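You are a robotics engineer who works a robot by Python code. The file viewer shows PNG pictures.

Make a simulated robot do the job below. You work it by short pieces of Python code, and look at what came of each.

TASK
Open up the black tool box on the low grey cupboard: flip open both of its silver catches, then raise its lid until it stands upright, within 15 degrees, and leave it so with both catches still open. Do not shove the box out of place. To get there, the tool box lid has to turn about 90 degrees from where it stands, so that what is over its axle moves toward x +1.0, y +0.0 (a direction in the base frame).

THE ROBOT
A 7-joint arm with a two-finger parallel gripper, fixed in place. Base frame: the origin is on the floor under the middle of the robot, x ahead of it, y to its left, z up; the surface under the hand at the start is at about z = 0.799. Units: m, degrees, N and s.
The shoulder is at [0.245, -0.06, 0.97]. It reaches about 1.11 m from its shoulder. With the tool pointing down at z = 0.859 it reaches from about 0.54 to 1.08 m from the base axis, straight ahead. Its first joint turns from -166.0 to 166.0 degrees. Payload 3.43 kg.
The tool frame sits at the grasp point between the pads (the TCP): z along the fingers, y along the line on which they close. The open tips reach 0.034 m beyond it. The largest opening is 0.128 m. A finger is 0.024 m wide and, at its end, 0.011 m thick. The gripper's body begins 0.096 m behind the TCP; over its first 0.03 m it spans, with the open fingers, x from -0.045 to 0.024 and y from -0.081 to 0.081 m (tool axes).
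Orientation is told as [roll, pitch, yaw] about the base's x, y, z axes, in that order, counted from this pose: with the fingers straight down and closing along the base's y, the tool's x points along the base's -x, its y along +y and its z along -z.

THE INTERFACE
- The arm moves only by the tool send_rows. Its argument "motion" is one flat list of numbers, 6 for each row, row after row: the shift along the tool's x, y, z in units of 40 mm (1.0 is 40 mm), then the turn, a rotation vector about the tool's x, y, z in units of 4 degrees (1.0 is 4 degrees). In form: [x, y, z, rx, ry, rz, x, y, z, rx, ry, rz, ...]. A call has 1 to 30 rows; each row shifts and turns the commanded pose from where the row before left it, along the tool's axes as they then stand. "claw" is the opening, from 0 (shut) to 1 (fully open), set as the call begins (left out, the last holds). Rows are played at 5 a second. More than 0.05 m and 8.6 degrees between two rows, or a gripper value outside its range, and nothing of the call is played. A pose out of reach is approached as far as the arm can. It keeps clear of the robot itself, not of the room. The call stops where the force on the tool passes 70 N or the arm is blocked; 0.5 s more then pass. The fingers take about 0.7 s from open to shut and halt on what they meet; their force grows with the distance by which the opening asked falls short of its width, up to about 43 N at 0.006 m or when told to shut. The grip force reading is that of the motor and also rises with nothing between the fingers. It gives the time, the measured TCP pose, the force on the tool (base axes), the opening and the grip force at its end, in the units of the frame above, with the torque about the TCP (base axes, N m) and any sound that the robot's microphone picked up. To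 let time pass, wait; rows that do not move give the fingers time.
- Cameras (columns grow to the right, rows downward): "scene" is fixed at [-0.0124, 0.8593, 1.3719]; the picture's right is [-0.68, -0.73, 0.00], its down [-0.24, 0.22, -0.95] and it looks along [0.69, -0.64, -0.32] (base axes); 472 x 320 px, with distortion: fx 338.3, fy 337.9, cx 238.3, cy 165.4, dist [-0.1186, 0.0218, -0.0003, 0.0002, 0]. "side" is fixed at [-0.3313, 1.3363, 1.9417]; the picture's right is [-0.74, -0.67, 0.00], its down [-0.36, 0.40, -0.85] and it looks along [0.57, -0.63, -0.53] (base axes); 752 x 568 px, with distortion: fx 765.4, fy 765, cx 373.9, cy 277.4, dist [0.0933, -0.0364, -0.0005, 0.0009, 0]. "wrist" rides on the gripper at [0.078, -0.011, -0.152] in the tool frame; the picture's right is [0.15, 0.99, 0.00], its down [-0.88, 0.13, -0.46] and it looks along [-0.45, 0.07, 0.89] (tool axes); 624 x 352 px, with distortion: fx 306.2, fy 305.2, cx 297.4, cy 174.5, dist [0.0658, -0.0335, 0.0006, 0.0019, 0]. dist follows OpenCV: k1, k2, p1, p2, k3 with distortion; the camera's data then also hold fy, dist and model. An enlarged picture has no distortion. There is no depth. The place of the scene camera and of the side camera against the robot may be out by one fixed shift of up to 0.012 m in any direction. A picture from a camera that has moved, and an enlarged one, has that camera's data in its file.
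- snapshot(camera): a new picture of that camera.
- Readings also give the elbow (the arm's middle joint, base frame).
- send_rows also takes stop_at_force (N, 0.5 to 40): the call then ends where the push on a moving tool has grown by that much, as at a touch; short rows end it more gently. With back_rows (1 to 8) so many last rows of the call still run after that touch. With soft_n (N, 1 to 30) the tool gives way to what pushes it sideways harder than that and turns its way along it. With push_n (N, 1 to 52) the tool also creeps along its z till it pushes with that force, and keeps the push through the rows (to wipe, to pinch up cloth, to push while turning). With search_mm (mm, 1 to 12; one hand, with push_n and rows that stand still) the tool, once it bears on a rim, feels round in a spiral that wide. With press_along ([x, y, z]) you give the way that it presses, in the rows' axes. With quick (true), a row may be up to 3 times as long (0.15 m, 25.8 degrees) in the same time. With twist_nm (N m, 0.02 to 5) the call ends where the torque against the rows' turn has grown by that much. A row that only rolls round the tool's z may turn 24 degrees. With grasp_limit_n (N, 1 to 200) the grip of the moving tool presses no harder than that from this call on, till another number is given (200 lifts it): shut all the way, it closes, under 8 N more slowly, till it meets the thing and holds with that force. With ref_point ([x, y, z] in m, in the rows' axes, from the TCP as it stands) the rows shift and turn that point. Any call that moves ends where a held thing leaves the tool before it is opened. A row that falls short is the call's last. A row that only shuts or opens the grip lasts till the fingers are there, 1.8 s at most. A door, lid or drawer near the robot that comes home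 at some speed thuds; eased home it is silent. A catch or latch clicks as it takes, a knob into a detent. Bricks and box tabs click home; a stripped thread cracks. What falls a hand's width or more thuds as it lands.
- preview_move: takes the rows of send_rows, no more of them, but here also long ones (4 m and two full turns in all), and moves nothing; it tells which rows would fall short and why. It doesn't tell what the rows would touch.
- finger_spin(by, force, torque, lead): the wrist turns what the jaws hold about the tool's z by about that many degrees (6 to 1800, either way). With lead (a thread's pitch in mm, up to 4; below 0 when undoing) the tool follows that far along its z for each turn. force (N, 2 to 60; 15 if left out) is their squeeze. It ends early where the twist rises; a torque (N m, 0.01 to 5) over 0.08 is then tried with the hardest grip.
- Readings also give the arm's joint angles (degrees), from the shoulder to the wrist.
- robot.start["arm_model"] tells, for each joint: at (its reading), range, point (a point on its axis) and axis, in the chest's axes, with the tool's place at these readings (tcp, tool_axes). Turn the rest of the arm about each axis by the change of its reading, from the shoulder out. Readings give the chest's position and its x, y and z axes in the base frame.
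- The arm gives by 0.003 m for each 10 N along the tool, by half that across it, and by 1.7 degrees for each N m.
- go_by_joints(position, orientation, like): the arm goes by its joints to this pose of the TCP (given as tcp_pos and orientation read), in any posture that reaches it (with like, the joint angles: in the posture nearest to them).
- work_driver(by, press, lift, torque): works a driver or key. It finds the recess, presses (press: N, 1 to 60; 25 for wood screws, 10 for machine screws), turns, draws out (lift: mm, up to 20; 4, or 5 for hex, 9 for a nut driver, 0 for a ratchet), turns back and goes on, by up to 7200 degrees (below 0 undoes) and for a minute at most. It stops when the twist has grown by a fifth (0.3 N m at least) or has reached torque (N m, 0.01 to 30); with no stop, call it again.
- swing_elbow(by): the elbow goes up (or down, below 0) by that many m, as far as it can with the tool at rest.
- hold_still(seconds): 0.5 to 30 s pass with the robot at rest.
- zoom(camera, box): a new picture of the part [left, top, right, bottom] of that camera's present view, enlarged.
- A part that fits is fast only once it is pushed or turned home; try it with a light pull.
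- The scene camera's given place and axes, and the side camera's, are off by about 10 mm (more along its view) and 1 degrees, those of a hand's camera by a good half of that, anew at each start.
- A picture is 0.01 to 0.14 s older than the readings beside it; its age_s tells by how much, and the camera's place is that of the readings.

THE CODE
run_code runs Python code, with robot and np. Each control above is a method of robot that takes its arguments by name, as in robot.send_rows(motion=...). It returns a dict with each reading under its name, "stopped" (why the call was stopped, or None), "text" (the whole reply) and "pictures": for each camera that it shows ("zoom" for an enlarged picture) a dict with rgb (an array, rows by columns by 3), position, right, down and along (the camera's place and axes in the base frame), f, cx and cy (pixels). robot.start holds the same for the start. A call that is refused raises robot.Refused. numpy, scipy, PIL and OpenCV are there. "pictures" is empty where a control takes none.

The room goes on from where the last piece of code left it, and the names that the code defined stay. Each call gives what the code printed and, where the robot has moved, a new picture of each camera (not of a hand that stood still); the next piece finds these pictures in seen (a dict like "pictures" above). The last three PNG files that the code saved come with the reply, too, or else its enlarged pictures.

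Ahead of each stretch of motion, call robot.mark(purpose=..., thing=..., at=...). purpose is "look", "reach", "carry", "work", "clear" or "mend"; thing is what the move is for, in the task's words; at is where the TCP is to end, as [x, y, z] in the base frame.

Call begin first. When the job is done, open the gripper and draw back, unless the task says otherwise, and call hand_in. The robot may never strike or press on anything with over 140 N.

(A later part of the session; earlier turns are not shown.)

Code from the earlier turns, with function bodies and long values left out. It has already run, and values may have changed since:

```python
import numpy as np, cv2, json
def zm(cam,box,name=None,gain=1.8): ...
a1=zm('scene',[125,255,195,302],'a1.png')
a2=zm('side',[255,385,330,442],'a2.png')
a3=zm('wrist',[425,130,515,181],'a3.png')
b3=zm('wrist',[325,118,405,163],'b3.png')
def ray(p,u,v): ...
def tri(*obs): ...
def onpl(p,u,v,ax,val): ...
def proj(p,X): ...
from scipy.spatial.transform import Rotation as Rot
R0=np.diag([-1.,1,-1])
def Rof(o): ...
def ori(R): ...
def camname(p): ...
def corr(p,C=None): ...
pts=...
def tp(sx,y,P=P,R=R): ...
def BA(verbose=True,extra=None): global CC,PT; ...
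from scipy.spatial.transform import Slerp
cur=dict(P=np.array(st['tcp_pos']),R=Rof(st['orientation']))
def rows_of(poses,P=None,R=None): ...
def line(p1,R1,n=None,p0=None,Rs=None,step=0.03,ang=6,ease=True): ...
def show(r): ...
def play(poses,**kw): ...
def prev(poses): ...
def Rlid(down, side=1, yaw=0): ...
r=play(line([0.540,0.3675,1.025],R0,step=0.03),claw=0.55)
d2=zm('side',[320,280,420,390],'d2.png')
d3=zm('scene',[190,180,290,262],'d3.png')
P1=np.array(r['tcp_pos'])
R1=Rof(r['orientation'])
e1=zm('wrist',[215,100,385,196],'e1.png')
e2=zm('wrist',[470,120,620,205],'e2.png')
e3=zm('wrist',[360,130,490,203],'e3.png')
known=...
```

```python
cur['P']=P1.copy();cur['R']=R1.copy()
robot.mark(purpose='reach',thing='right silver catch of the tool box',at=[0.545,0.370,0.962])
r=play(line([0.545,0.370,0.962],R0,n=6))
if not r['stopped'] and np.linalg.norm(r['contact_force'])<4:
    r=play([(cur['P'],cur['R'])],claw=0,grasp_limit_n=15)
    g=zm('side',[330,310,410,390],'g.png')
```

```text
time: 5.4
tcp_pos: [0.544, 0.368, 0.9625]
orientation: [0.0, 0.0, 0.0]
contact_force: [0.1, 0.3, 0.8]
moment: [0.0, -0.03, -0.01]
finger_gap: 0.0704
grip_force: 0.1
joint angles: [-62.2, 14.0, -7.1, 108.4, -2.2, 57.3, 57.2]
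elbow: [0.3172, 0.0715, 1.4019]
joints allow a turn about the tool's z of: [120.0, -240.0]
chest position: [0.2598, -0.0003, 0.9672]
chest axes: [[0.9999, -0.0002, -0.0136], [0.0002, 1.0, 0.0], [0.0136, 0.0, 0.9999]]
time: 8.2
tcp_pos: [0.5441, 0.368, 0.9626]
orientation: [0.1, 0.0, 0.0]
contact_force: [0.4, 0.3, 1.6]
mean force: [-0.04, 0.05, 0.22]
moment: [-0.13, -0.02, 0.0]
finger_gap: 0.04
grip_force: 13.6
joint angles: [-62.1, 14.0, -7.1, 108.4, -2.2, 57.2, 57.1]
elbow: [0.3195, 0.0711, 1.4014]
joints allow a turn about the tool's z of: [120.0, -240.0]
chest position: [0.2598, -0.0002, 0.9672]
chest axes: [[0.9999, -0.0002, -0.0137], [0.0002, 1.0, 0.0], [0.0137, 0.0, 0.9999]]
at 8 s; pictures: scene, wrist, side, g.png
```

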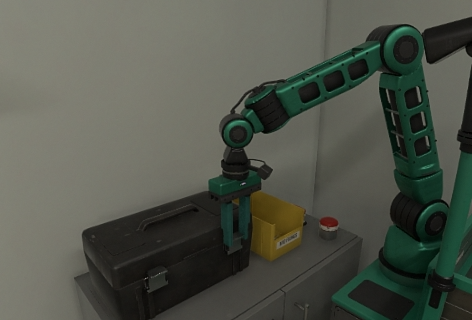

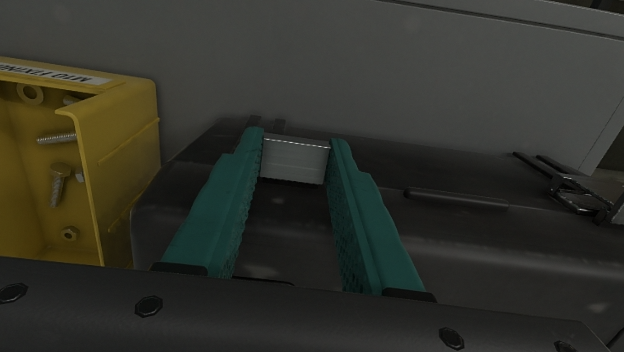

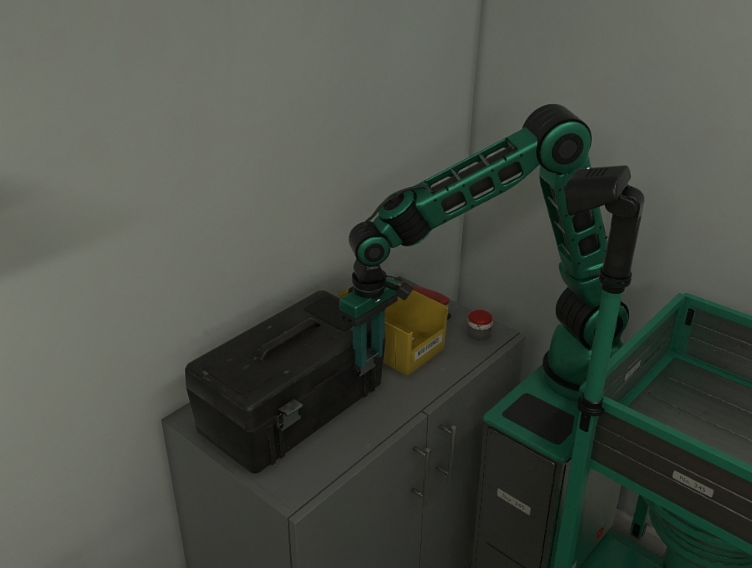

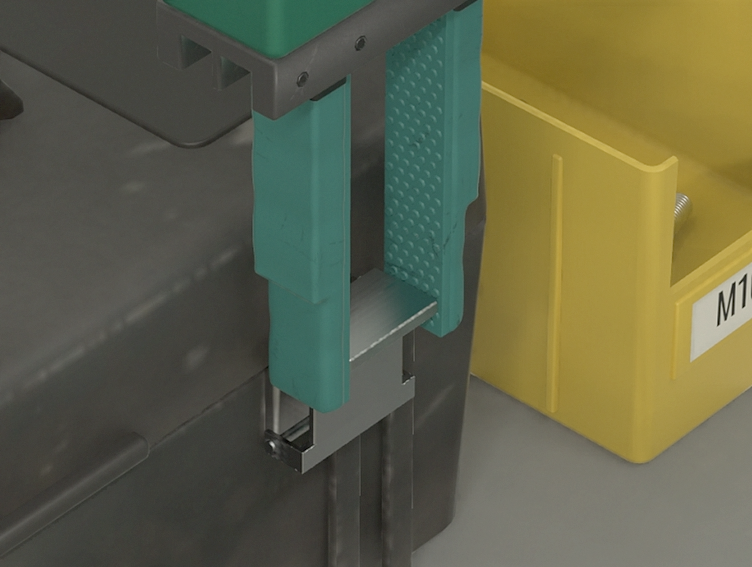

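```python
def Ry(a): return Rot.from_euler('y',a,degrees=True).as_matrix()
def catch_pose(th,Pg,H,k=0.3,q=np.array([0.002,0,-0.0235])):
    Q=H+Ry(-th)@(Pg+q-H)
    return Q-Ry(-k*th)@q,Ry(-k*th)@R0
PgB=np.array(r['tcp_pos']);cur['P']=PgB.copy();cur['R']=R0.copy();HB=np.array([0.562,PgB[1],0.899])
robot.mark(purpose='work',thing='right silver catch of the tool box',at=[float(x) for x in catch_pose(90,PgB,HB)[0]])
r=play([catch_pose(t,PgB,HB) for t in np.arange(5,46,5)],stop_at_force=14)
print(cur['P'])
g=zm('side',[330,320,420,400],'g.png');g2=zm('wrist',[200,80,400,200],'g2.png');g3=zm('scene',[200,215,280,270],'g3.png')
```

```text
time: 10.5
tcp_pos: [0.516, 0.3682, 0.9408]
orientation: [0.1, -13.8, -0.1]
contact_force: [-0.5, -3.2, 5.0]
moment: [-0.82, -0.02, -0.31]
finger_gap: 0.0398
grip_force: 11.0
joint angles: [-73.4, 11.7, -5.3, 117.2, 17.6, 44.4, 55.3]
elbow: [0.2876, 0.0657, 1.4081]
joints allow a turn about the tool's z of: [120.0, -230.0]
chest position: [0.2597, -0.0003, 0.9672]
chest axes: [[0.9999, -0.0001, -0.0135], [0.0001, 1.0, 0.0], [0.0135, 0.0, 0.9999]]
[0.51497131 0.368      0.93849579]
at 11 s; pictures: scene, wrist, side, g.png, g2.png, g3.png
```

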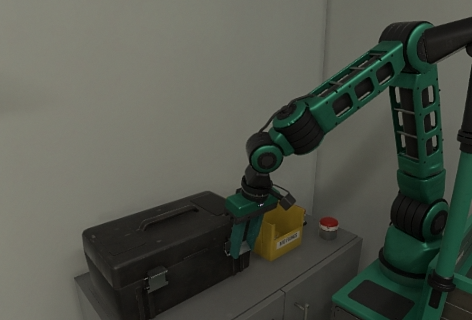

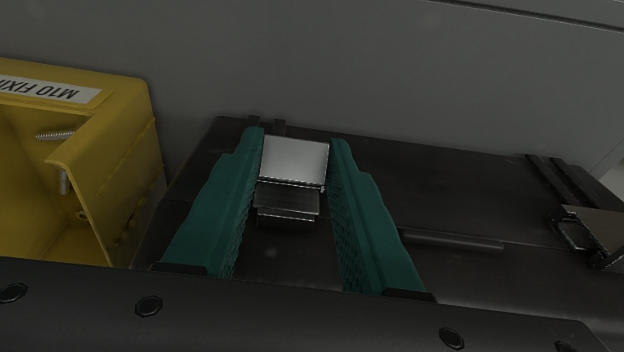

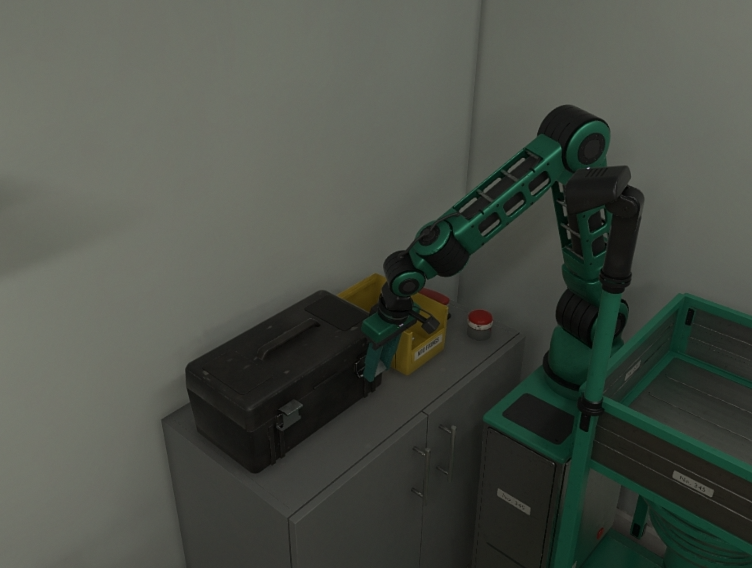

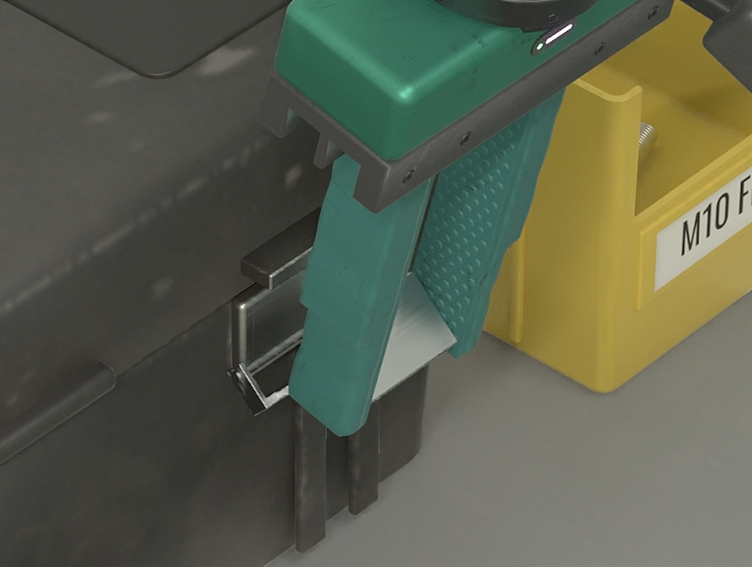

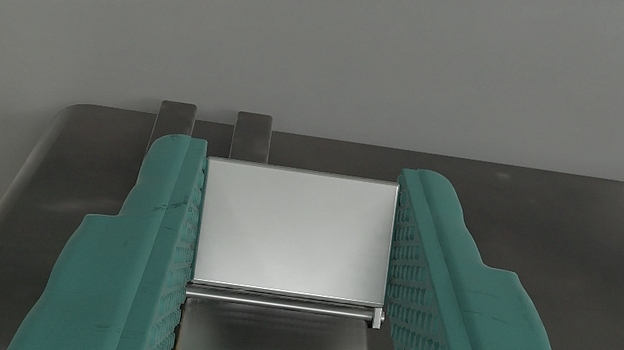

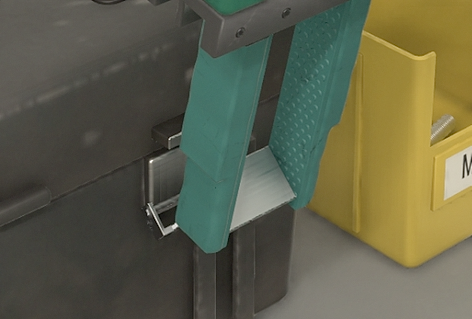

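```python
r=play([catch_pose(t,PgB,HB) for t in np.arange(50,91,5)],stop_at_force=8)
print(cur['P'])
g=zm('side',[330,330,420,410],'g.png');g2=zm('wrist',[200,100,400,240],'g2.png');g3=zm('scene',[200,225,280,280],'g3.png')
```

```text
time: 12.9
tcp_pos: [0.5095, 0.3682, 0.9117]
orientation: [-0.1, -25.0, -0.1]
contact_force: [0.4, 0.6, 0.3]
moment: [0.05, 0.06, 0.06]
finger_gap: 0.0397
grip_force: 13.8
joint angles: [-81.9, 14.0, -5.9, 122.8, 28.6, 33.3, 58.3]
elbow: [0.2691, 0.0885, 1.4039]
joints allow a turn about the tool's z of: [110.0, -230.0]
chest position: [0.2599, -0.0002, 0.9671]
chest axes: [[0.9999, -0.0001, -0.0137], [0.0001, 1.0, -0.0001], [0.0137, 0.0001, 0.9999]]
stopped in row 9: the force on the tool changed by as much as was asked; the commanded pose now lies on the row's line, as far along as the tool got
[0.5095 0.3682 0.9117]
at 13 s; pictures: scene, wrist, side, g.png, g2.png, g3.png
```

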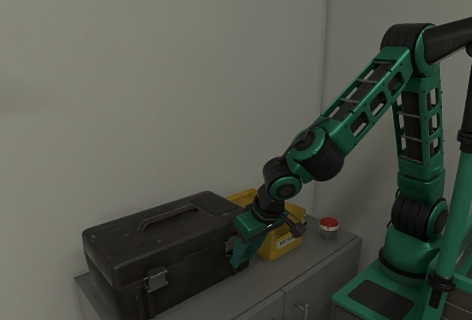

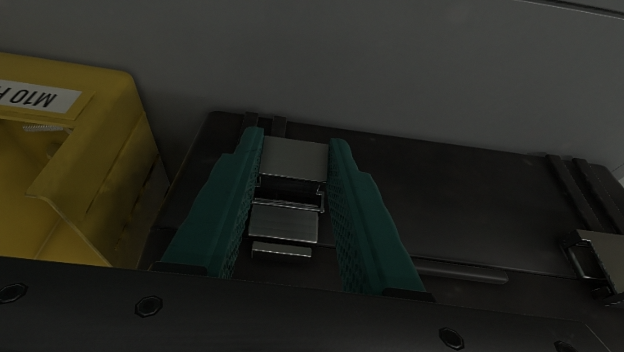

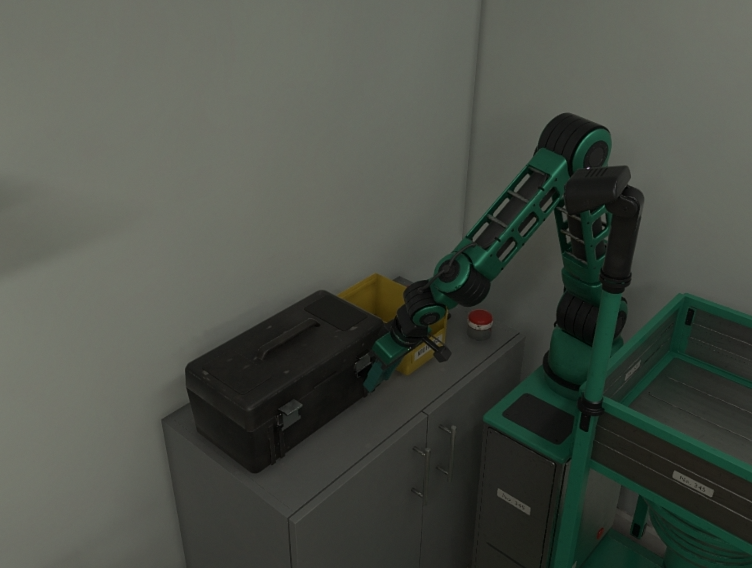

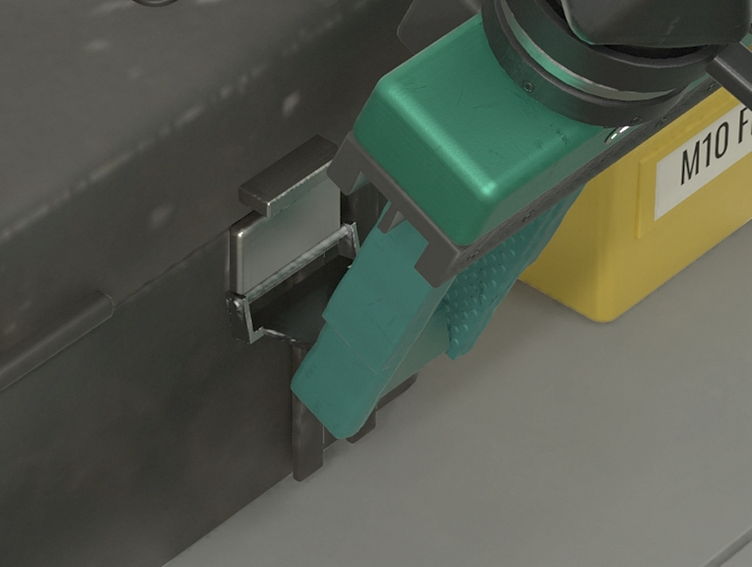

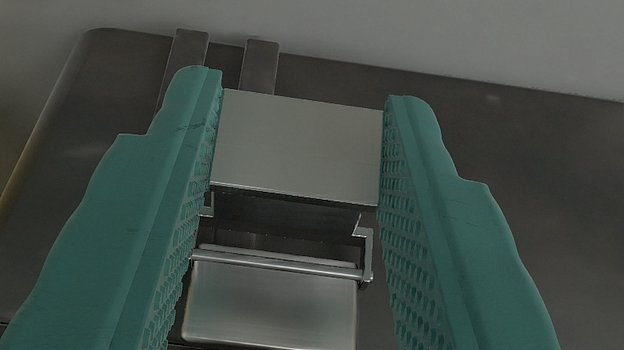

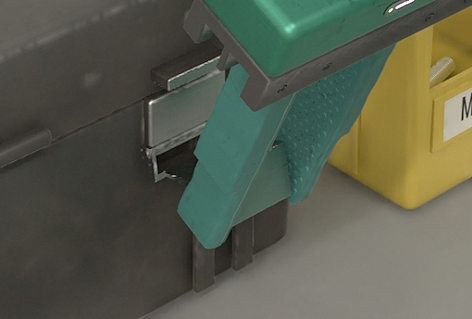

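```python
F=tri((corr(g3),291,198),(corr(g2),222,88));Bk=tri((corr(g3),284,141),(corr(g2),210,184))
print(F,Bk)
for X,X0 in ((F[0],PT['B_f-']),(Bk[0],PT['B_b-'])):
    a=lambda X:np.degrees(np.arctan2(X[2]-0.899,X[0]-0.562))%360
    print(a(X)-a(X0),np.hypot(X[2]-0.899,X[0]-0.562),np.hypot(X0[2]-0.899,X0[0]-0.562))
print('pin',tri((corr(g3),143,151),(corr(g2),371,276),(corr(g),231,302)),PT['B_pin+'])
print(proj(corr(g),PT['B_pin+']),proj(corr(g3),PT['B_pin+']))
h1=zm('wrist',[400,230,540,309],'h1.png')
h2=zm('scene',[175,238,225,272],'h2.png')
h3=zm('side',[300,360,360,405],'h3.png')
```

```text
(array([0.5188, 0.347 , 0.8767]), [0.0007, 0.0007]) (array([0.5222, 0.348 , 0.9047]), [0.0, 0.0])
85.51855784971016 0.048616149580154956 0.05156951673506447
78.93734767674127 0.040206094065452364 0.04387541533523897
pin (array([0.5653, 0.3942, 0.8978]), [0.0008, 0.0006, 0.0004]) [0.56126164 0.39695306 0.90062345]
[233.07995835 304.54439451] [145.02602498 153.15550006]
at 13 s; pictures: h1.png, h2.png, h3.png
```

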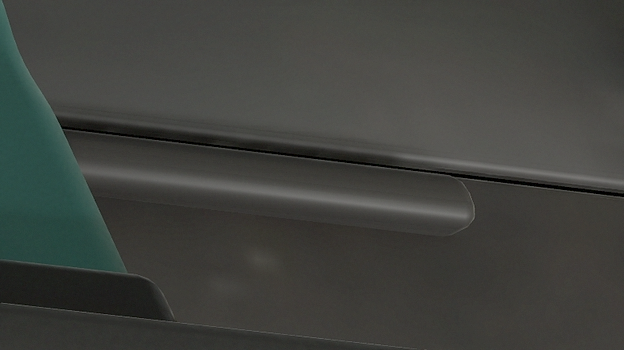

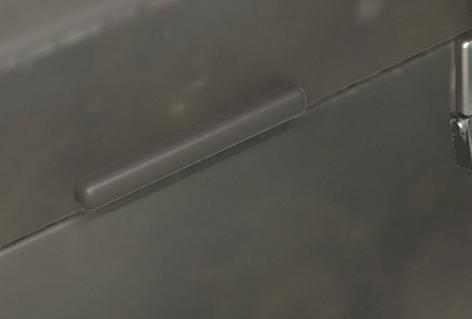

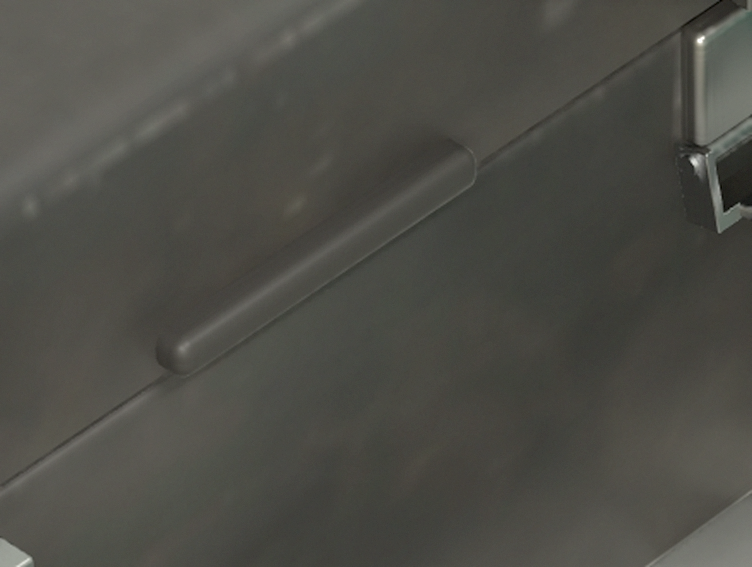

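```python
from scipy.interpolate import PchipInterpolator
def spline(way,ns):
    # way: poses after the present one; ns: rows for each leg
    Ps=[cur['P']]+[np.array(w[0]) for w in way];Rs=[cur['R']]+[w[1] for w in way]
    T=np.r_[0,np.cumsum(ns)];t=np.arange(1,T[-1]+1)
    pp=PchipInterpolator(T,np.array(Ps))(t)
    rv=PchipInterpolator(T,np.array([Rot.from_matrix(Rs[0].T@x).as_rotvec() for x in Rs]))(t)
    return [(p,Rs[0]@Rot.from_rotvec(v).as_matrix()) for p,v in zip(pp,rv)]
kB=[zm('wrist',[225,190,345,258+0]),zm('side',[345,340,385,370],'k2.png'),zm('scene',[218,226,248,246],'k3.png'),zm('wrist',[225,200,345,268],'k1.png')]
robot.mark(purpose='clear',thing='right silver catch of the tool box',at=[0.508,0.369,0.965])
path=[(cur['P'],cur['R'])]*2+spline([([0.508,0.369,0.965],Rof([0,-20,0])),([0.53,0.51,1.0],Rof([0,-6,0])),([0.543,0.592,0.992],R0)],[4,6,5])
r=play(path[:6],claw=0.55)
robot.mark(purpose='reach',thing='left silver catch of the tool box',at=[0.544,0.592,0.9625])
r=play(path[6:])
P2=np.array(r['tcp_pos']);R2=Rof(r['orientation'])
```

```text
time: 15.4
tcp_pos: [0.5076, 0.369, 0.9642]
orientation: [0.0, -20.4, 0.0]
contact_force: [0.5, 0.3, -0.2]
moment: [0.02, -0.01, -0.02]
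finger_gap: 0.0699
grip_force: 0.1
joint angles: [-80.0, 9.7, -6.0, 117.8, 27.0, 43.2, 53.9]
elbow: [0.2696, 0.0543, 1.4091]
joints allow a turn about the tool's z of: [120.0, -220.0]
chest position: [0.2598, -0.0002, 0.9672]
chest axes: [[0.9999, -0.0001, -0.0137], [0.0001, 1.0, 0.0], [0.0137, 0.0, 0.9999]]
time: 18.1
tcp_pos: [0.5421, 0.5931, 0.9907]
orientation: [0.1, -0.5, -0.1]
contact_force: [-0.2, -0.3, 0.5]
moment: [-0.01, 0.05, 0.0]
finger_gap: 0.0699
grip_force: 0.1
joint angles: [-66.8, 37.1, 2.2, 67.0, 9.3, 75.2, 59.5]
elbow: [0.3636, 0.2227, 1.3055]
joints allow a turn about the tool's z of: [170.0, -310.0]
chest position: [0.2599, -0.0002, 0.9672]
chest axes: [[0.9999, 0.0, -0.0137], [0.0, 1.0, -0.0001], [0.0137, 0.0001, 0.9999]]
at 18 s; pictures: scene, wrist, side, k2.png, k3.png, k1.png
```

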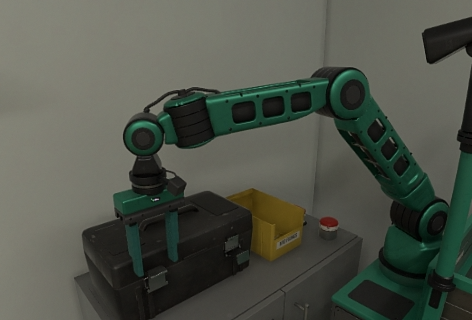

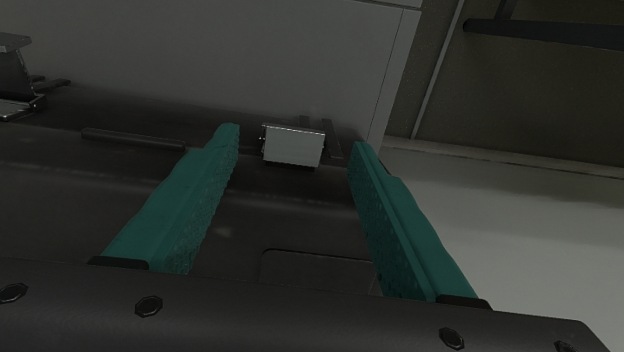

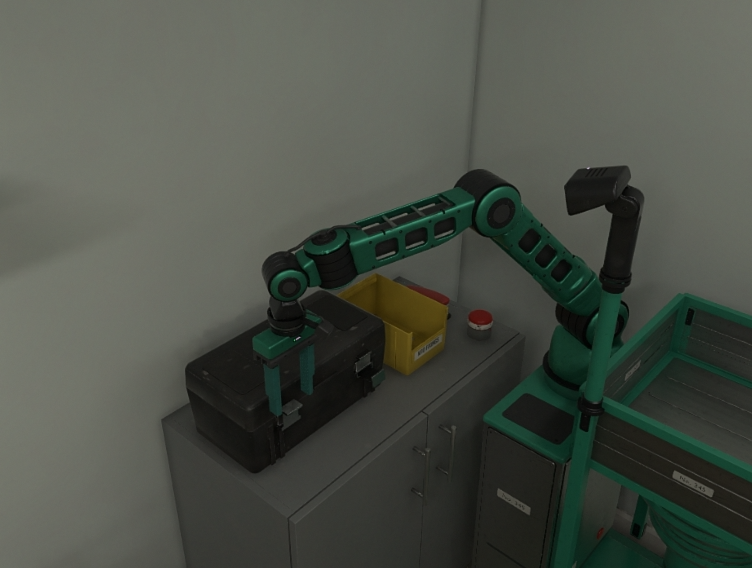

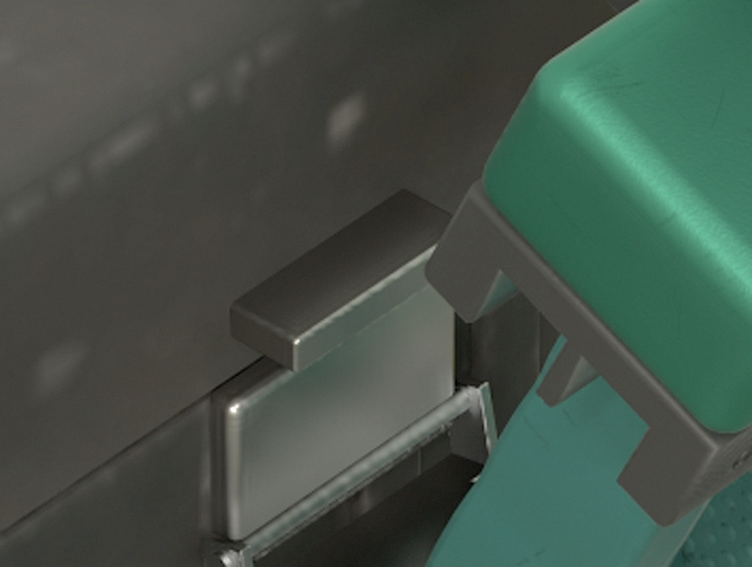

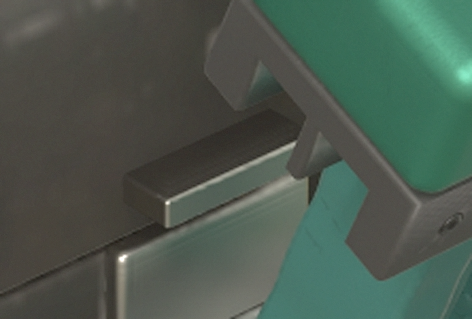

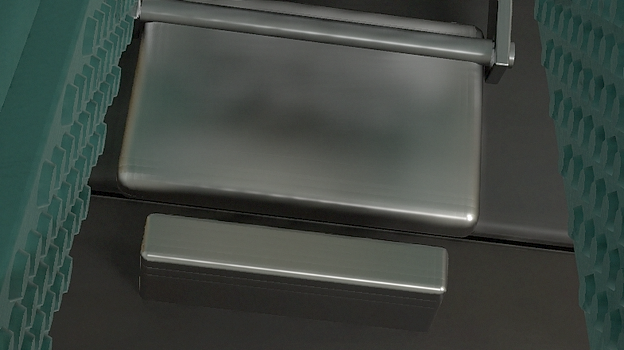

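```python
_,k2,k3,k1=kB
T=lambda *o: tri(*[(corr(p),u,v) for p,u,v in o])
print('keeper front top +y',T((k1,445,290),(k2,296,340),(k3,166,201)))
print('keeper front bot +y',T((k1,447,248),(k2,295,372),(k3,166,229)))
print('keeper back top +y',T((k1,428,332),(k2,231,305),(k3,123,175)))
print('plate front top +y',T((k1,474,223),(k2,231,405),(k3,118,254)))
print('seam',onpl(corr(k1),540,243,0,0.568))
m1=zm('wrist',[215,100,385,196],'m1.png')
m2=zm('scene',[215,228,265,275],'m2.png')
m3=zm('side',[400,100,540,340],'m3.png')
for n in pts:
    if n[0]=='A': print(n,proj(corr(m1),PT[n]).round())
# wall corner line
def vplane(p,uv):
    o,d=ray(corr(p),*uv);return o[:2],d[:2]/np.linalg.norm(d[:2])
im=seen['side']['rgb'].astype(float).mean(2);im2=seen['scene']['rgb'].astype(float).mean(2)
for v,v2 in ((60,20),(120,50),(270,190)):
    row=im[v-2:v+3,450:490].mean(0);u=450+row.argmin();row2=im2[v2-2:v2+3,305:335].mean(0);u2=305+row2.argmin()
    (o1,e1_),(o2,e2_)=vplane(seen['side'],(u,v)),vplane(seen['scene'],(u2,v2))
    s=np.linalg.solve(np.c_[e1_,-e2_],o2-o1);print(u,u2,o1+s[0]*e1_)
for uv in ((390,146),(500,163),(615,180),(390,136),(615,168)): print('floor line',onpl(corr(seen['wrist']),*uv,2,0.08),onpl(corr(seen['wrist']),*uv,2,0.0))
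```

```text
keeper front top +y (array([0.5576, 0.3855, 0.935 ]), [0.0003, 0.0005, 0.0004])
keeper front bot +y (array([0.5577, 0.3856, 0.9295]), [0.0004, 0.0005, 0.0003])
keeper back top +y (array([0.5696, 0.3857, 0.9353]), [0.0006, 0.0007, 0.0004])
plate front top +y (array([0.5656, 0.3902, 0.9223]), [0.0002, 0.0006, 0.0005])
seam [0.568  0.3991 0.923 ]
A_f+ [412. 122.]
A_f- [193.  91.]
A_b- [182. 217.]
A_b+ [387. 244.]
A_pin+ [391. 173.]
A_bot+ [405. 110.]
A_bot- [182.  78.]
A_pin- [190. 143.]
477 326 [ 0.89708223 -0.46595505]
472 324 [ 0.7824971 -0.2971168]
460 314 [ 0.71808872 -0.20049208]
floor line [0.8556 0.9928 0.08  ] [0.8851 1.0239 0.    ]
floor line [0.863  1.4157 0.08  ] [0.8931 1.4789 0.    ]
floor line [0.8669 1.8742 0.08  ] [0.8973 1.9721 0.    ]
floor line [0.8174 0.9812 0.08  ] [0.8441 1.0114 0.    ]
floor line [0.8195 1.8421 0.08  ] [0.8463 1.9376 0.    ]
at 18 s; pictures: m1.png, m2.png, m3.png
```

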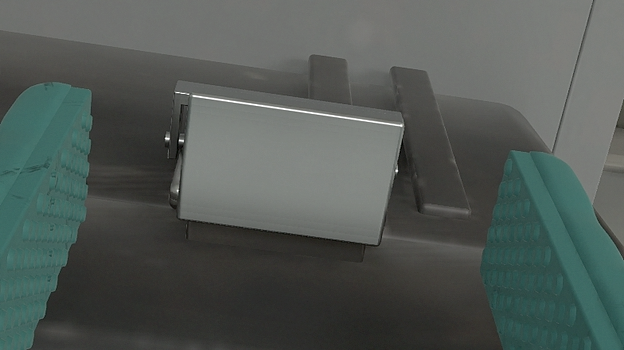

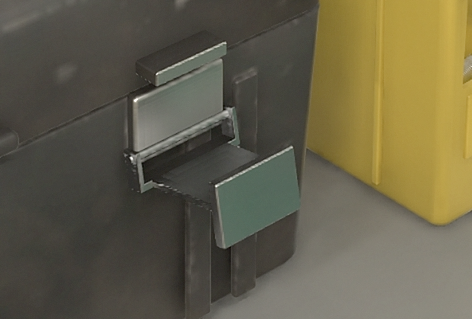

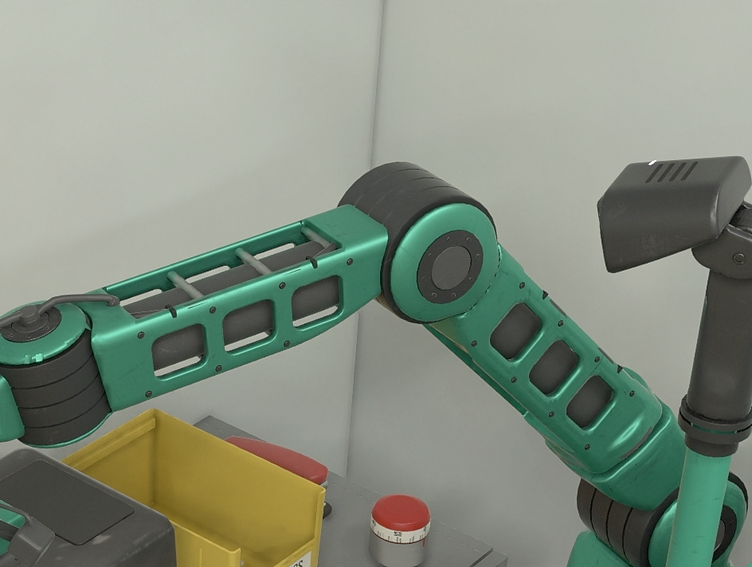

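```python
r=play(line([0.5452,0.592,0.9628],R0,n=4))
assert not r['stopped'] and np.linalg.norm(r['contact_force'])<4
r=play([(cur['P'],cur['R'])],claw=0,grasp_limit_n=15)
assert abs(r['finger_gap']-0.04)<0.003
PgA=np.array(r['tcp_pos']);cur['P']=PgA.copy();HA=np.array([0.563,PgA[1],0.899])
robot.mark(purpose='work',thing='left silver catch of the tool box',at=[float(x) for x in catch_pose(85,PgA,HA)[0]])
r=play([catch_pose(t,PgA,HA) for t in list(np.arange(5,81,5))+[83]],stop_at_force=14)
print(cur['P'])
g=zm('side',[255,375,345,455],'g.png');g2=zm('wrist',[200,100,400,270],'g2.png');g3=zm('scene',[125,255,205,315],'g3.png')
```

```text
time: 19.3
tcp_pos: [0.5442, 0.5919, 0.9638]
orientation: [0.2, -0.5, 0.0]
contact_force: [-0.7, 0.4, 0.7]
moment: [0.01, 0.02, -0.01]
finger_gap: 0.0699
grip_force: 0.0
joint angles: [-66.0, 38.0, 3.2, 69.7, 9.4, 71.6, 59.5]
elbow: [0.3686, 0.2239, 1.3055]
joints allow a turn about the tool's z of: [170.0, -300.0]
chest position: [0.2599, -0.0002, 0.9672]
chest axes: [[0.9999, 0.0, -0.0137], [0.0, 1.0, 0.0], [0.0137, 0.0, 0.9999]]
time: 22.0
tcp_pos: [0.5445, 0.5918, 0.9639]
orientation: [0.0, -0.2, -0.1]
contact_force: [-1.2, -3.5, -0.3]
mean force: [-0.22, -0.61, -0.2]
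moment: [0.14, 0.03, 0.02]
finger_gap: 0.0399
grip_force: 13.5
joint angles: [-65.8, 38.1, 3.3, 69.4, 9.4, 72.0, 59.5]
elbow: [0.3724, 0.2268, 1.3031]
joints allow a turn about the tool's z of: [170.0, -300.0]
chest position: [0.2599, -0.0002, 0.9672]
chest axes: [[0.9999, 0.0, -0.0137], [0.0, 1.0, 0.0], [0.0137, 0.0, 0.9999]]
time: 25.9
tcp_pos: [0.508, 0.5931, 0.9113]
orientation: [0.1, -25.5, 0.0]
contact_force: [-0.9, -2.8, 10.6]
moment: [-0.25, -0.15, -0.04]
finger_gap: 0.0399
grip_force: 13.3
joint angles: [-91.1, 38.1, -15.5, 84.2, 26.1, 50.5, 57.8]
elbow: [0.2539, 0.2532, 1.3036]
joints allow a turn about the tool's z of: [140.0, -130.0]
chest position: [0.2595, -0.0003, 0.9673]
chest axes: [[0.9999, 0.0, -0.0133], [0.0, 1.0, 0.0001], [0.0133, -0.0001, 0.9999]]
[0.50818932 0.5918     0.90814184]
at 26 s; pictures: scene, wrist, side, g.png, g2.png, g3.png
```

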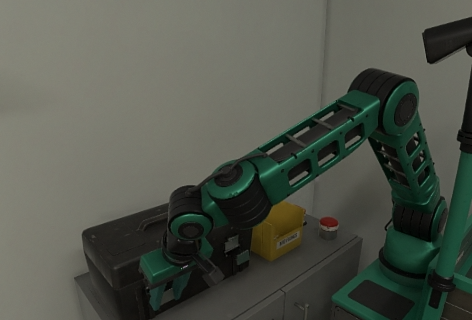

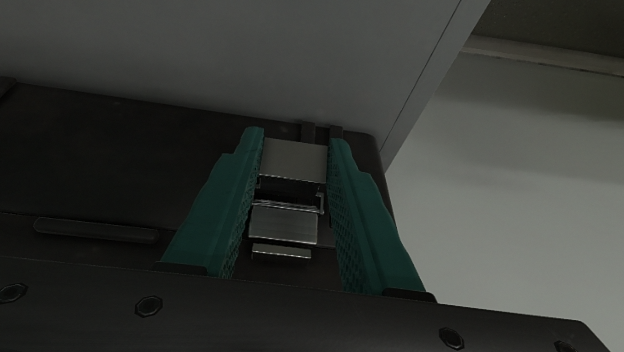

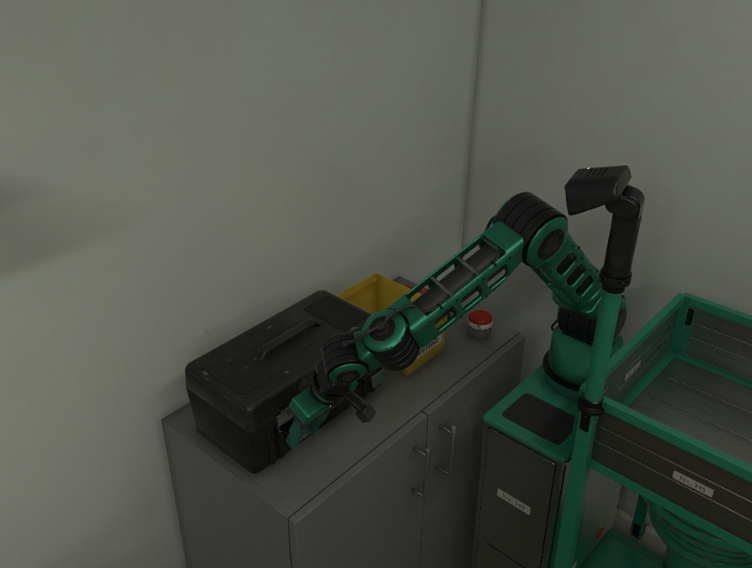

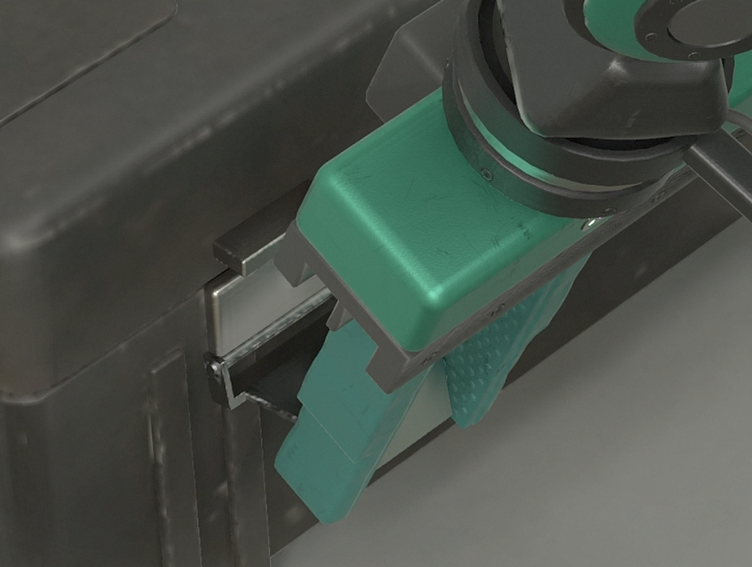

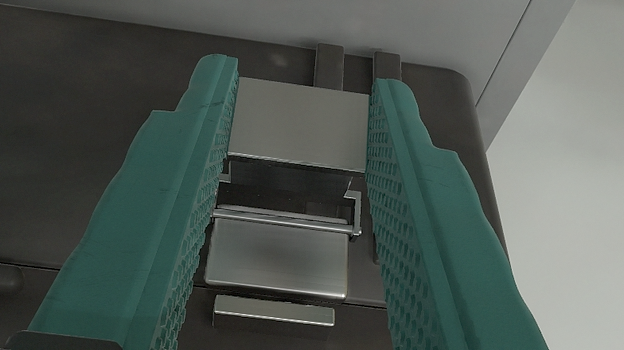

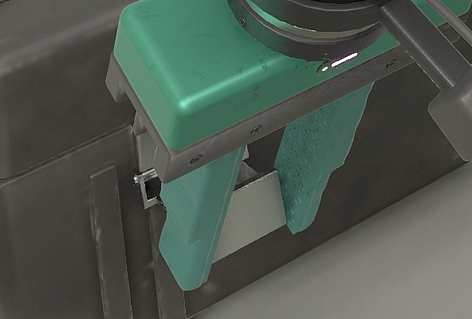

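```python
print('keeper front top +y',T((g2,333,325),(g,244,262)))
print('keeper front bot +y',T((g2,335,309),(g,243,277)))
print('keeper front bot -y',onpl(corr(g2),216,295,0,0.557))
print('keeper back',onpl(corr(g),213,245,2,0.935))
print('pin',T((g,213,364),(g3,138,179),(g2,360,231)),PT['A_pin+'])
print('shift in side view',proj(corr(g),onpl(corr(a2),222,414,2,0.899)),proj(corr(g3),onpl(corr(a1),140,226,2,0.899)))
yL=0.593
def tip_pose(tip,d,gap):
    R=Rlid(d,1);return np.array([tip[0],yL,tip[1]])-R@np.array([0,-gap/2,0.034]),R
def hand_pts(P,R,gap):
    L=[]
    for s in (-1,1):
        for z in np.linspace(0.034,-0.096,27):
            th=0.011 if z>-0.008 else 0.017
            for x in (-0.012,0,0.012):
                for y in (gap/2,gap/2+th): L.append([x,s*y,z])
    for x in (-0.045,0,0.024):
        for y in np.linspace(-0.081,0.081,9):
            for z in (-0.096,-0.126): L.append([x,y,z])
    return P+np.array(L)@R.T
boxes={'box':([0.569,0.28,0.8],[0.775,0.685,0.981]),'keeper':([0.557,0.575,0.9295],[0.57,0.611,0.935]),'plate':([0.565,0.57,0.89],[0.57,0.616,0.9225]),
'catch':([0.515,0.567,0.87],[0.57,0.619,0.908]),'handle':([0.655,0.39,0.98],[0.685,0.57,1.01])}
def clear(P,R,gap):
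    X=hand_pts(P,R,gap)
    return {k:round(float(np.linalg.norm(np.maximum(0,np.maximum(np.array(a)-X,X-np.array(b))),axis=1).min()),4) for k,(a,b) in boxes.items()}
G=0.10;t35=np.array([np.cos(np.radians(35)),-np.sin(np.radians(35))])
preP,preR=tip_pose(np.array([0.562,0.9215])-0.022*t35,35,G)
sl=Slerp([0,1],Rot.from_matrix([cur['R'],preR]))
pathL=spline([([0.500,0.593,0.962],sl(0.04).as_matrix()),([0.512,0.593,1.003],sl(0.55).as_matrix()),(preP,preR)],[4,8,8])
for p,Rr in pathL: print(p.round(3),ori(Rr).round(),clear(p,Rr,G))
HL=np.array([0.773,0.923])
def lidpt(u,v,phi):
    a=np.radians(phi);x=0.569+u-HL[0];z=0.9235+v-HL[1]
    return HL+np.array([x*np.cos(a)+z*np.sin(a),-x*np.sin(a)+z*np.cos(a)])
def lid_pose(phi,d,s,gap):
    # the lower pad bears on the ledge or on the rim; its tip lies s past the rim
    a=np.radians(d);t=np.array([np.cos(a),-np.sin(a)]);n=np.array([np.sin(a),np.cos(a)])
    K=lidpt(-0.012,0.006,phi);E=lidpt(0,0,phi)
    return tip_pose(t*(E@t+s)+n*min(K@n,E@n),d,gap)
later=[lid_pose(*a) for a in ((0,35,-0.004,G),(10,45,-0.004,G),(20,50,0.015,G),(35,50,0.03,G),(50,52,0.04,0.07),(70,58,0.04,0.07),(90,68,0.04,0.07),(100,72,0.04,0.07))]
prev(pathL+later)
```

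```text
keeper front top +y (array([0.5566, 0.6102, 0.9346]), [0.0002, 0.0002])
keeper front bot +y (array([0.557 , 0.6107, 0.9293]), [0.0002, 0.0002])
keeper front bot -y [0.557  0.5746 0.9293]
keeper back [0.5675 0.6117 0.935 ]
pin (array([0.5627, 0.6189, 0.8983]), [0.0007, 0.0004, 0.0003]) [0.56272306 0.61893553 0.89863721]
shift in side view [212.7907372  366.34052864] [137.3680021  177.27984335]
[0.505 0.592 0.924] [  0. -25.  -0.] {'box': 0.0384, 'keeper': 0.0484, 'plate': 0.0433, 'catch': 0.0232, 'handle': 0.1477}
[0.502 0.593 0.939] [  1. -25.  -1.] {'box': 0.0403, 'keeper': 0.0451, 'plate': 0.0451, 'catch': 0.0238, 'handle': 0.1443}
[0.501 0.593 0.952] [  2. -25.  -2.] {'box': 0.041, 'keeper': 0.0433, 'plate': 0.0463, 'catch': 0.0267, 'handle': 0.1413}
[0.5   0.593 0.962] [  3. -26.  -4.] {'box': 0.0404, 'keeper': 0.0431, 'plate': 0.0484, 'catch': 0.0308, 'handle': 0.1394}
[0.5   0.593 0.97 ] [  4. -26.  -7.] {'box': 0.0379, 'keeper': 0.0433, 'plate': 0.0506, 'catch': 0.0343, 'handle': 0.1384}
[0.501 0.593 0.977] [  8. -27. -11.] {'box': 0.0333, 'keeper': 0.0448, 'plate': 0.0539, 'catch': 0.0373, 'handle': 0.1385}
[0.502 0.593 0.984] [ 12. -27. -18.] {'box': 0.0272, 'keeper': 0.0483, 'plate': 0.0586, 'catch': 0.0395, 'handle': 0.1354}
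[0.504 0.593 0.99 ] [ 17. -27. -25.] {'box': 0.0205, 'keeper': 0.0533, 'plate': 0.0624, 'catch': 0.0408, 'handle': 0.1285}
[0.506 0.593 0.996] [ 23. -27. -33.] {'box': 0.0188, 'keeper': 0.054, 'plate': 0.0637, 'catch': 0.0415, 'handle': 0.1214}
[0.508 0.593 1.   ] [ 28. -26. -41.] {'box': 0.0214, 'keeper': 0.0537, 'plate': 0.0639, 'catch': 0.0413, 'handle': 0.1142}
[0.51  0.593 1.002] [ 33. -24. -48.] {'box': 0.0241, 'keeper': 0.0525, 'plate': 0.0631, 'catch': 0.0391, 'handle': 0.1071}
[0.512 0.593 1.003] [ 37. -22. -55.] {'box': 0.0251, 'keeper': 0.0504, 'plate': 0.0612, 'catch': 0.0365, 'handle': 0.1002}
[0.515 0.593 1.003] [ 40. -20. -60.] {'box': 0.0256, 'keeper': 0.0476, 'plate': 0.0585, 'catch': 0.0337, 'handle': 0.0938}
[0.518 0.593 1.003] [ 43. -17. -65.] {'box': 0.0275, 'keeper': 0.0441, 'plate': 0.0553, 'catch': 0.0308, 'handle': 0.0875}
[0.521 0.593 1.003] [ 46. -15. -70.] {'box': 0.0303, 'keeper': 0.0401, 'plate': 0.0515, 'catch': 0.0278, 'handle': 0.0811}
[0.525 0.593 1.002] [ 48. -12. -74.] {'box': 0.0327, 'keeper': 0.0354, 'plate': 0.0471, 'catch': 0.0251, 'handle': 0.0748}
[0.53  0.593 1.001] [ 50.  -9. -78.] {'box': 0.0346, 'keeper': 0.0302, 'plate': 0.0423, 'catch': 0.0233, 'handle': 0.0687}
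[0.534 0.593 0.999] [ 52.  -6. -82.] {'box': 0.0356, 'keeper': 0.0247, 'plate': 0.0368, 'catch': 0.0216, 'handle': 0.0626}
[0.54  0.593 0.997] [ 54.  -3. -86.] {'box': 0.0308, 'keeper': 0.0189, 'plate': 0.0308, 'catch': 0.0195, 'handle': 0.0567}
[0.545 0.593 0.995] [ 55.   0. -90.] {'box': 0.025, 'keeper': 0.013, 'plate': 0.024, 'catch': 0.0171, 'handle': 0.0509}
would fall short: row 27, 28 (row 27: the arm is stretched; short by 0.036 m and 5.0 degrees; no clear posture reaches the last pose from here; it does with the tool turned by [20.0, -21.0, 7.0] degrees about the base axes)
at 26 s; pictures: scene, wrist, side
```

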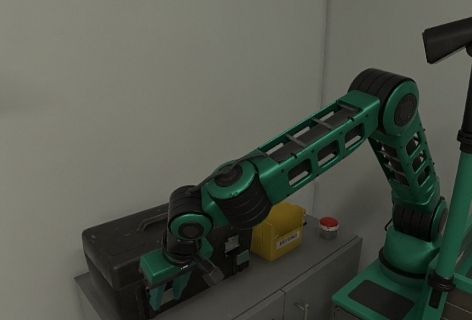

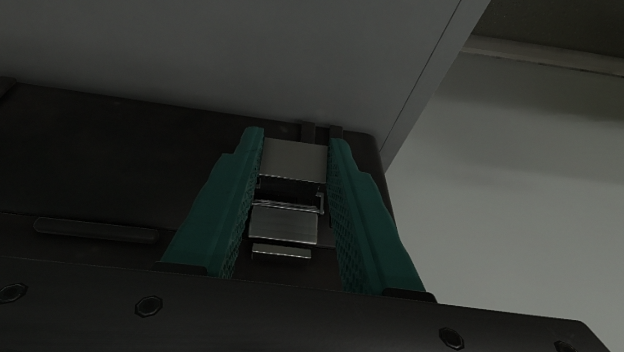

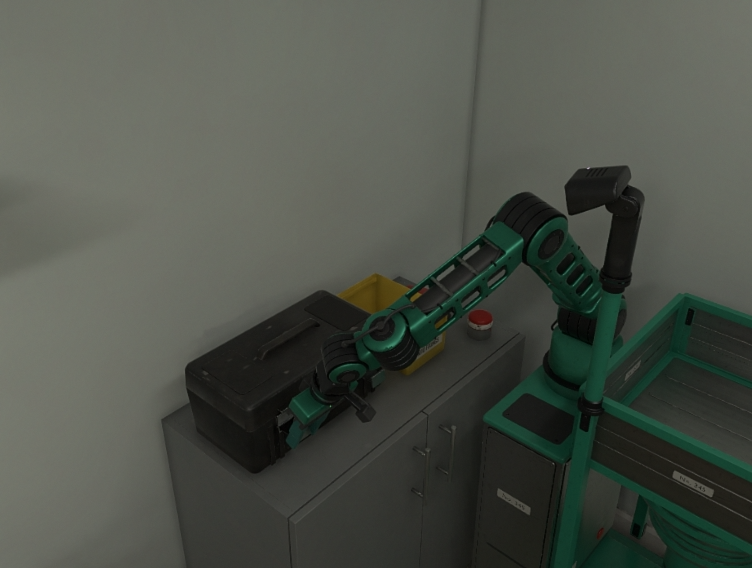

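```python
def tip_pose(tip,d,gap,lean=0,y=None):
    R=Rlid(d,1)@Ry(lean);return np.array([tip[0],yL if y is None else y,tip[1]])-R@np.array([0,-gap/2,0.034]),R
def lid_pose(phi,d,s,gap,lean=0,y=None):
    a=np.radians(d);t=np.array([np.cos(a),-np.sin(a)]);n=np.array([np.sin(a),np.cos(a)])
    K=lidpt(-0.012,0.006,phi);E=lidpt(0,0,phi)
    return tip_pose(t*(E@t+s)+n*min(K@n,E@n),d,gap,lean,y)
tab=((0,35,-0.004,G),(10,45,-0.004,G),(20,50,0.015,G),(35,50,0.03,G),(50,52,0.04,0.07),(70,58,0.04,0.07),(90,68,0.04,0.07),(100,72,0.04,0.07))
for L in (12,18,25):
    le=np.array([0,0,0,0.2,0.45,0.75,1,1])*L
    later=[lid_pose(*a,l) for a,l in zip(tab,le)]
    later.append((later[-1][0]-0.06*later[-1][1][:,2],later[-1][1]))
    print(L,later[-2][1][:,2].round(2));prev(pathL+later)
print('B')
yB=0.372
later=[tip_pose(np.array([0.562,0.9215])-0.022*t35,35,G,0,yB)]+[lid_pose(*a,0,yB) for a in tab]
later.append((later[-1][0]-0.06*later[-1][1][:,2],later[-1][1]))
prev(pathL[:4]+later)
```

```text
12 [ 0.3   0.21 -0.93]
would fall short: row 28, 29 (row 28: the arm is stretched; short by 0.021 m and 2.0 degrees; no clear posture reaches the last pose from here; it does with the tool turned by [28.0, 0.0, 10.0] degrees about the base axes)
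18 [ 0.29  0.31 -0.9 ]
every row is in reach
25 [ 0.28  0.42 -0.86]
every row is in reach
B
every row is in reach
at 26 s; pictures: scene, wrist, side
```

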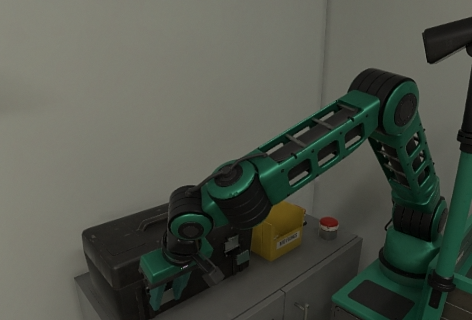

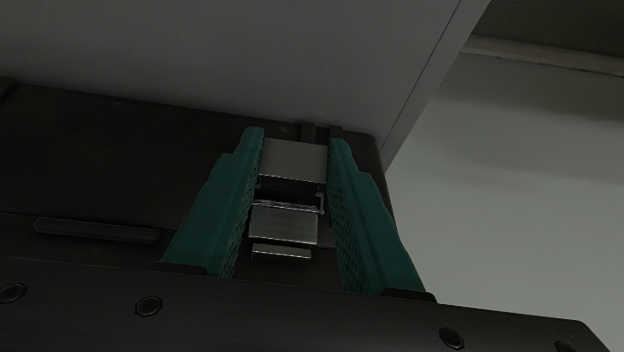

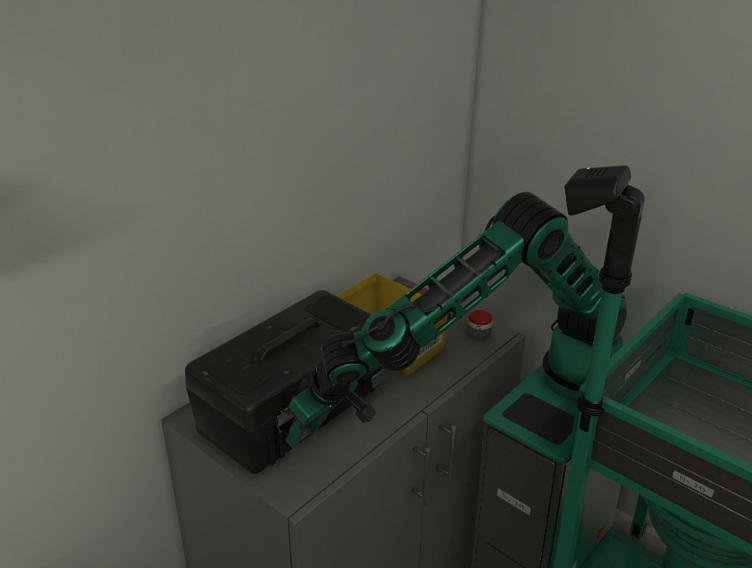

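```python
robot.mark(purpose='clear',thing='left silver catch of the tool box',at=[0.500,0.593,0.962])
p0=cur['P'].copy();Rr=cur['R']
r=play([(p0+[0,0,0.002],Rr),(p0+[0,0,0.003],Rr),(p0+[0,0,0.004],Rr)]+pathL[:4],claw=G/0.128)
robot.mark(purpose='reach',thing='tool box lid',at=[float(x) for x in tip_pose([0.5615,0.9215],35,G)[0]])
r=play(pathL[4:])
print(cur['P'])
def tipnow(r):
    R=Rof(r['orientation']);return (np.array(r['tcp_pos'])+R@[0,-r['finger_gap']/2,0.034]).round(4)
print(tipnow(r))
g=zm('side',[245,365,335,445],'g.png');g2=zm('wrist',[120,60,320,180],'g2.png');g3=zm('scene',[115,245,195,305],'g3.png')
```

```text
time: 27.6
tcp_pos: [0.5002, 0.5932, 0.9608]
orientation: [3.0, -26.0, -4.1]
contact_force: [-0.5, -0.3, 0.3]
moment: [-0.03, 0.01, -0.02]
finger_gap: 0.0991
grip_force: 0.1
joint angles: [-92.9, 35.3, -16.5, 82.2, 29.4, 53.9, 58.0]
elbow: [0.2407, 0.235, 1.3193]
joints allow a turn about the tool's z of: [140.0, -110.0]
chest position: [0.2599, -0.0001, 0.9671]
chest axes: [[0.9999, 0.0, -0.0137], [0.0, 1.0, -0.0001], [0.0137, 0.0001, 0.9999]]
time: 31.2
tcp_pos: [0.5445, 0.5925, 0.995]
orientation: [55.4, -0.1, -89.9]
contact_force: [-0.9, 0.4, 0.0]
moment: [0.0, 0.03, 0.02]
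finger_gap: 0.0991
grip_force: 0.1
joint angles: [-92.7, 41.6, -4.3, 79.7, 68.5, 30.4, 126.9]
elbow: [0.2331, 0.2726, 1.2831]
joints allow a turn about the tool's z of: [50.0, -110.0]
chest position: [0.2598, -0.0002, 0.9672]
chest axes: [[0.9999, 0.0, -0.0136], [0.0, 1.0, 0.0], [0.0136, 0.0, 0.9999]]
[0.54480631 0.593      0.99457788]
[0.5444 0.5924 0.9349]
at 31 s; pictures: scene, wrist, side, g.png, g2.png, g3.png
```

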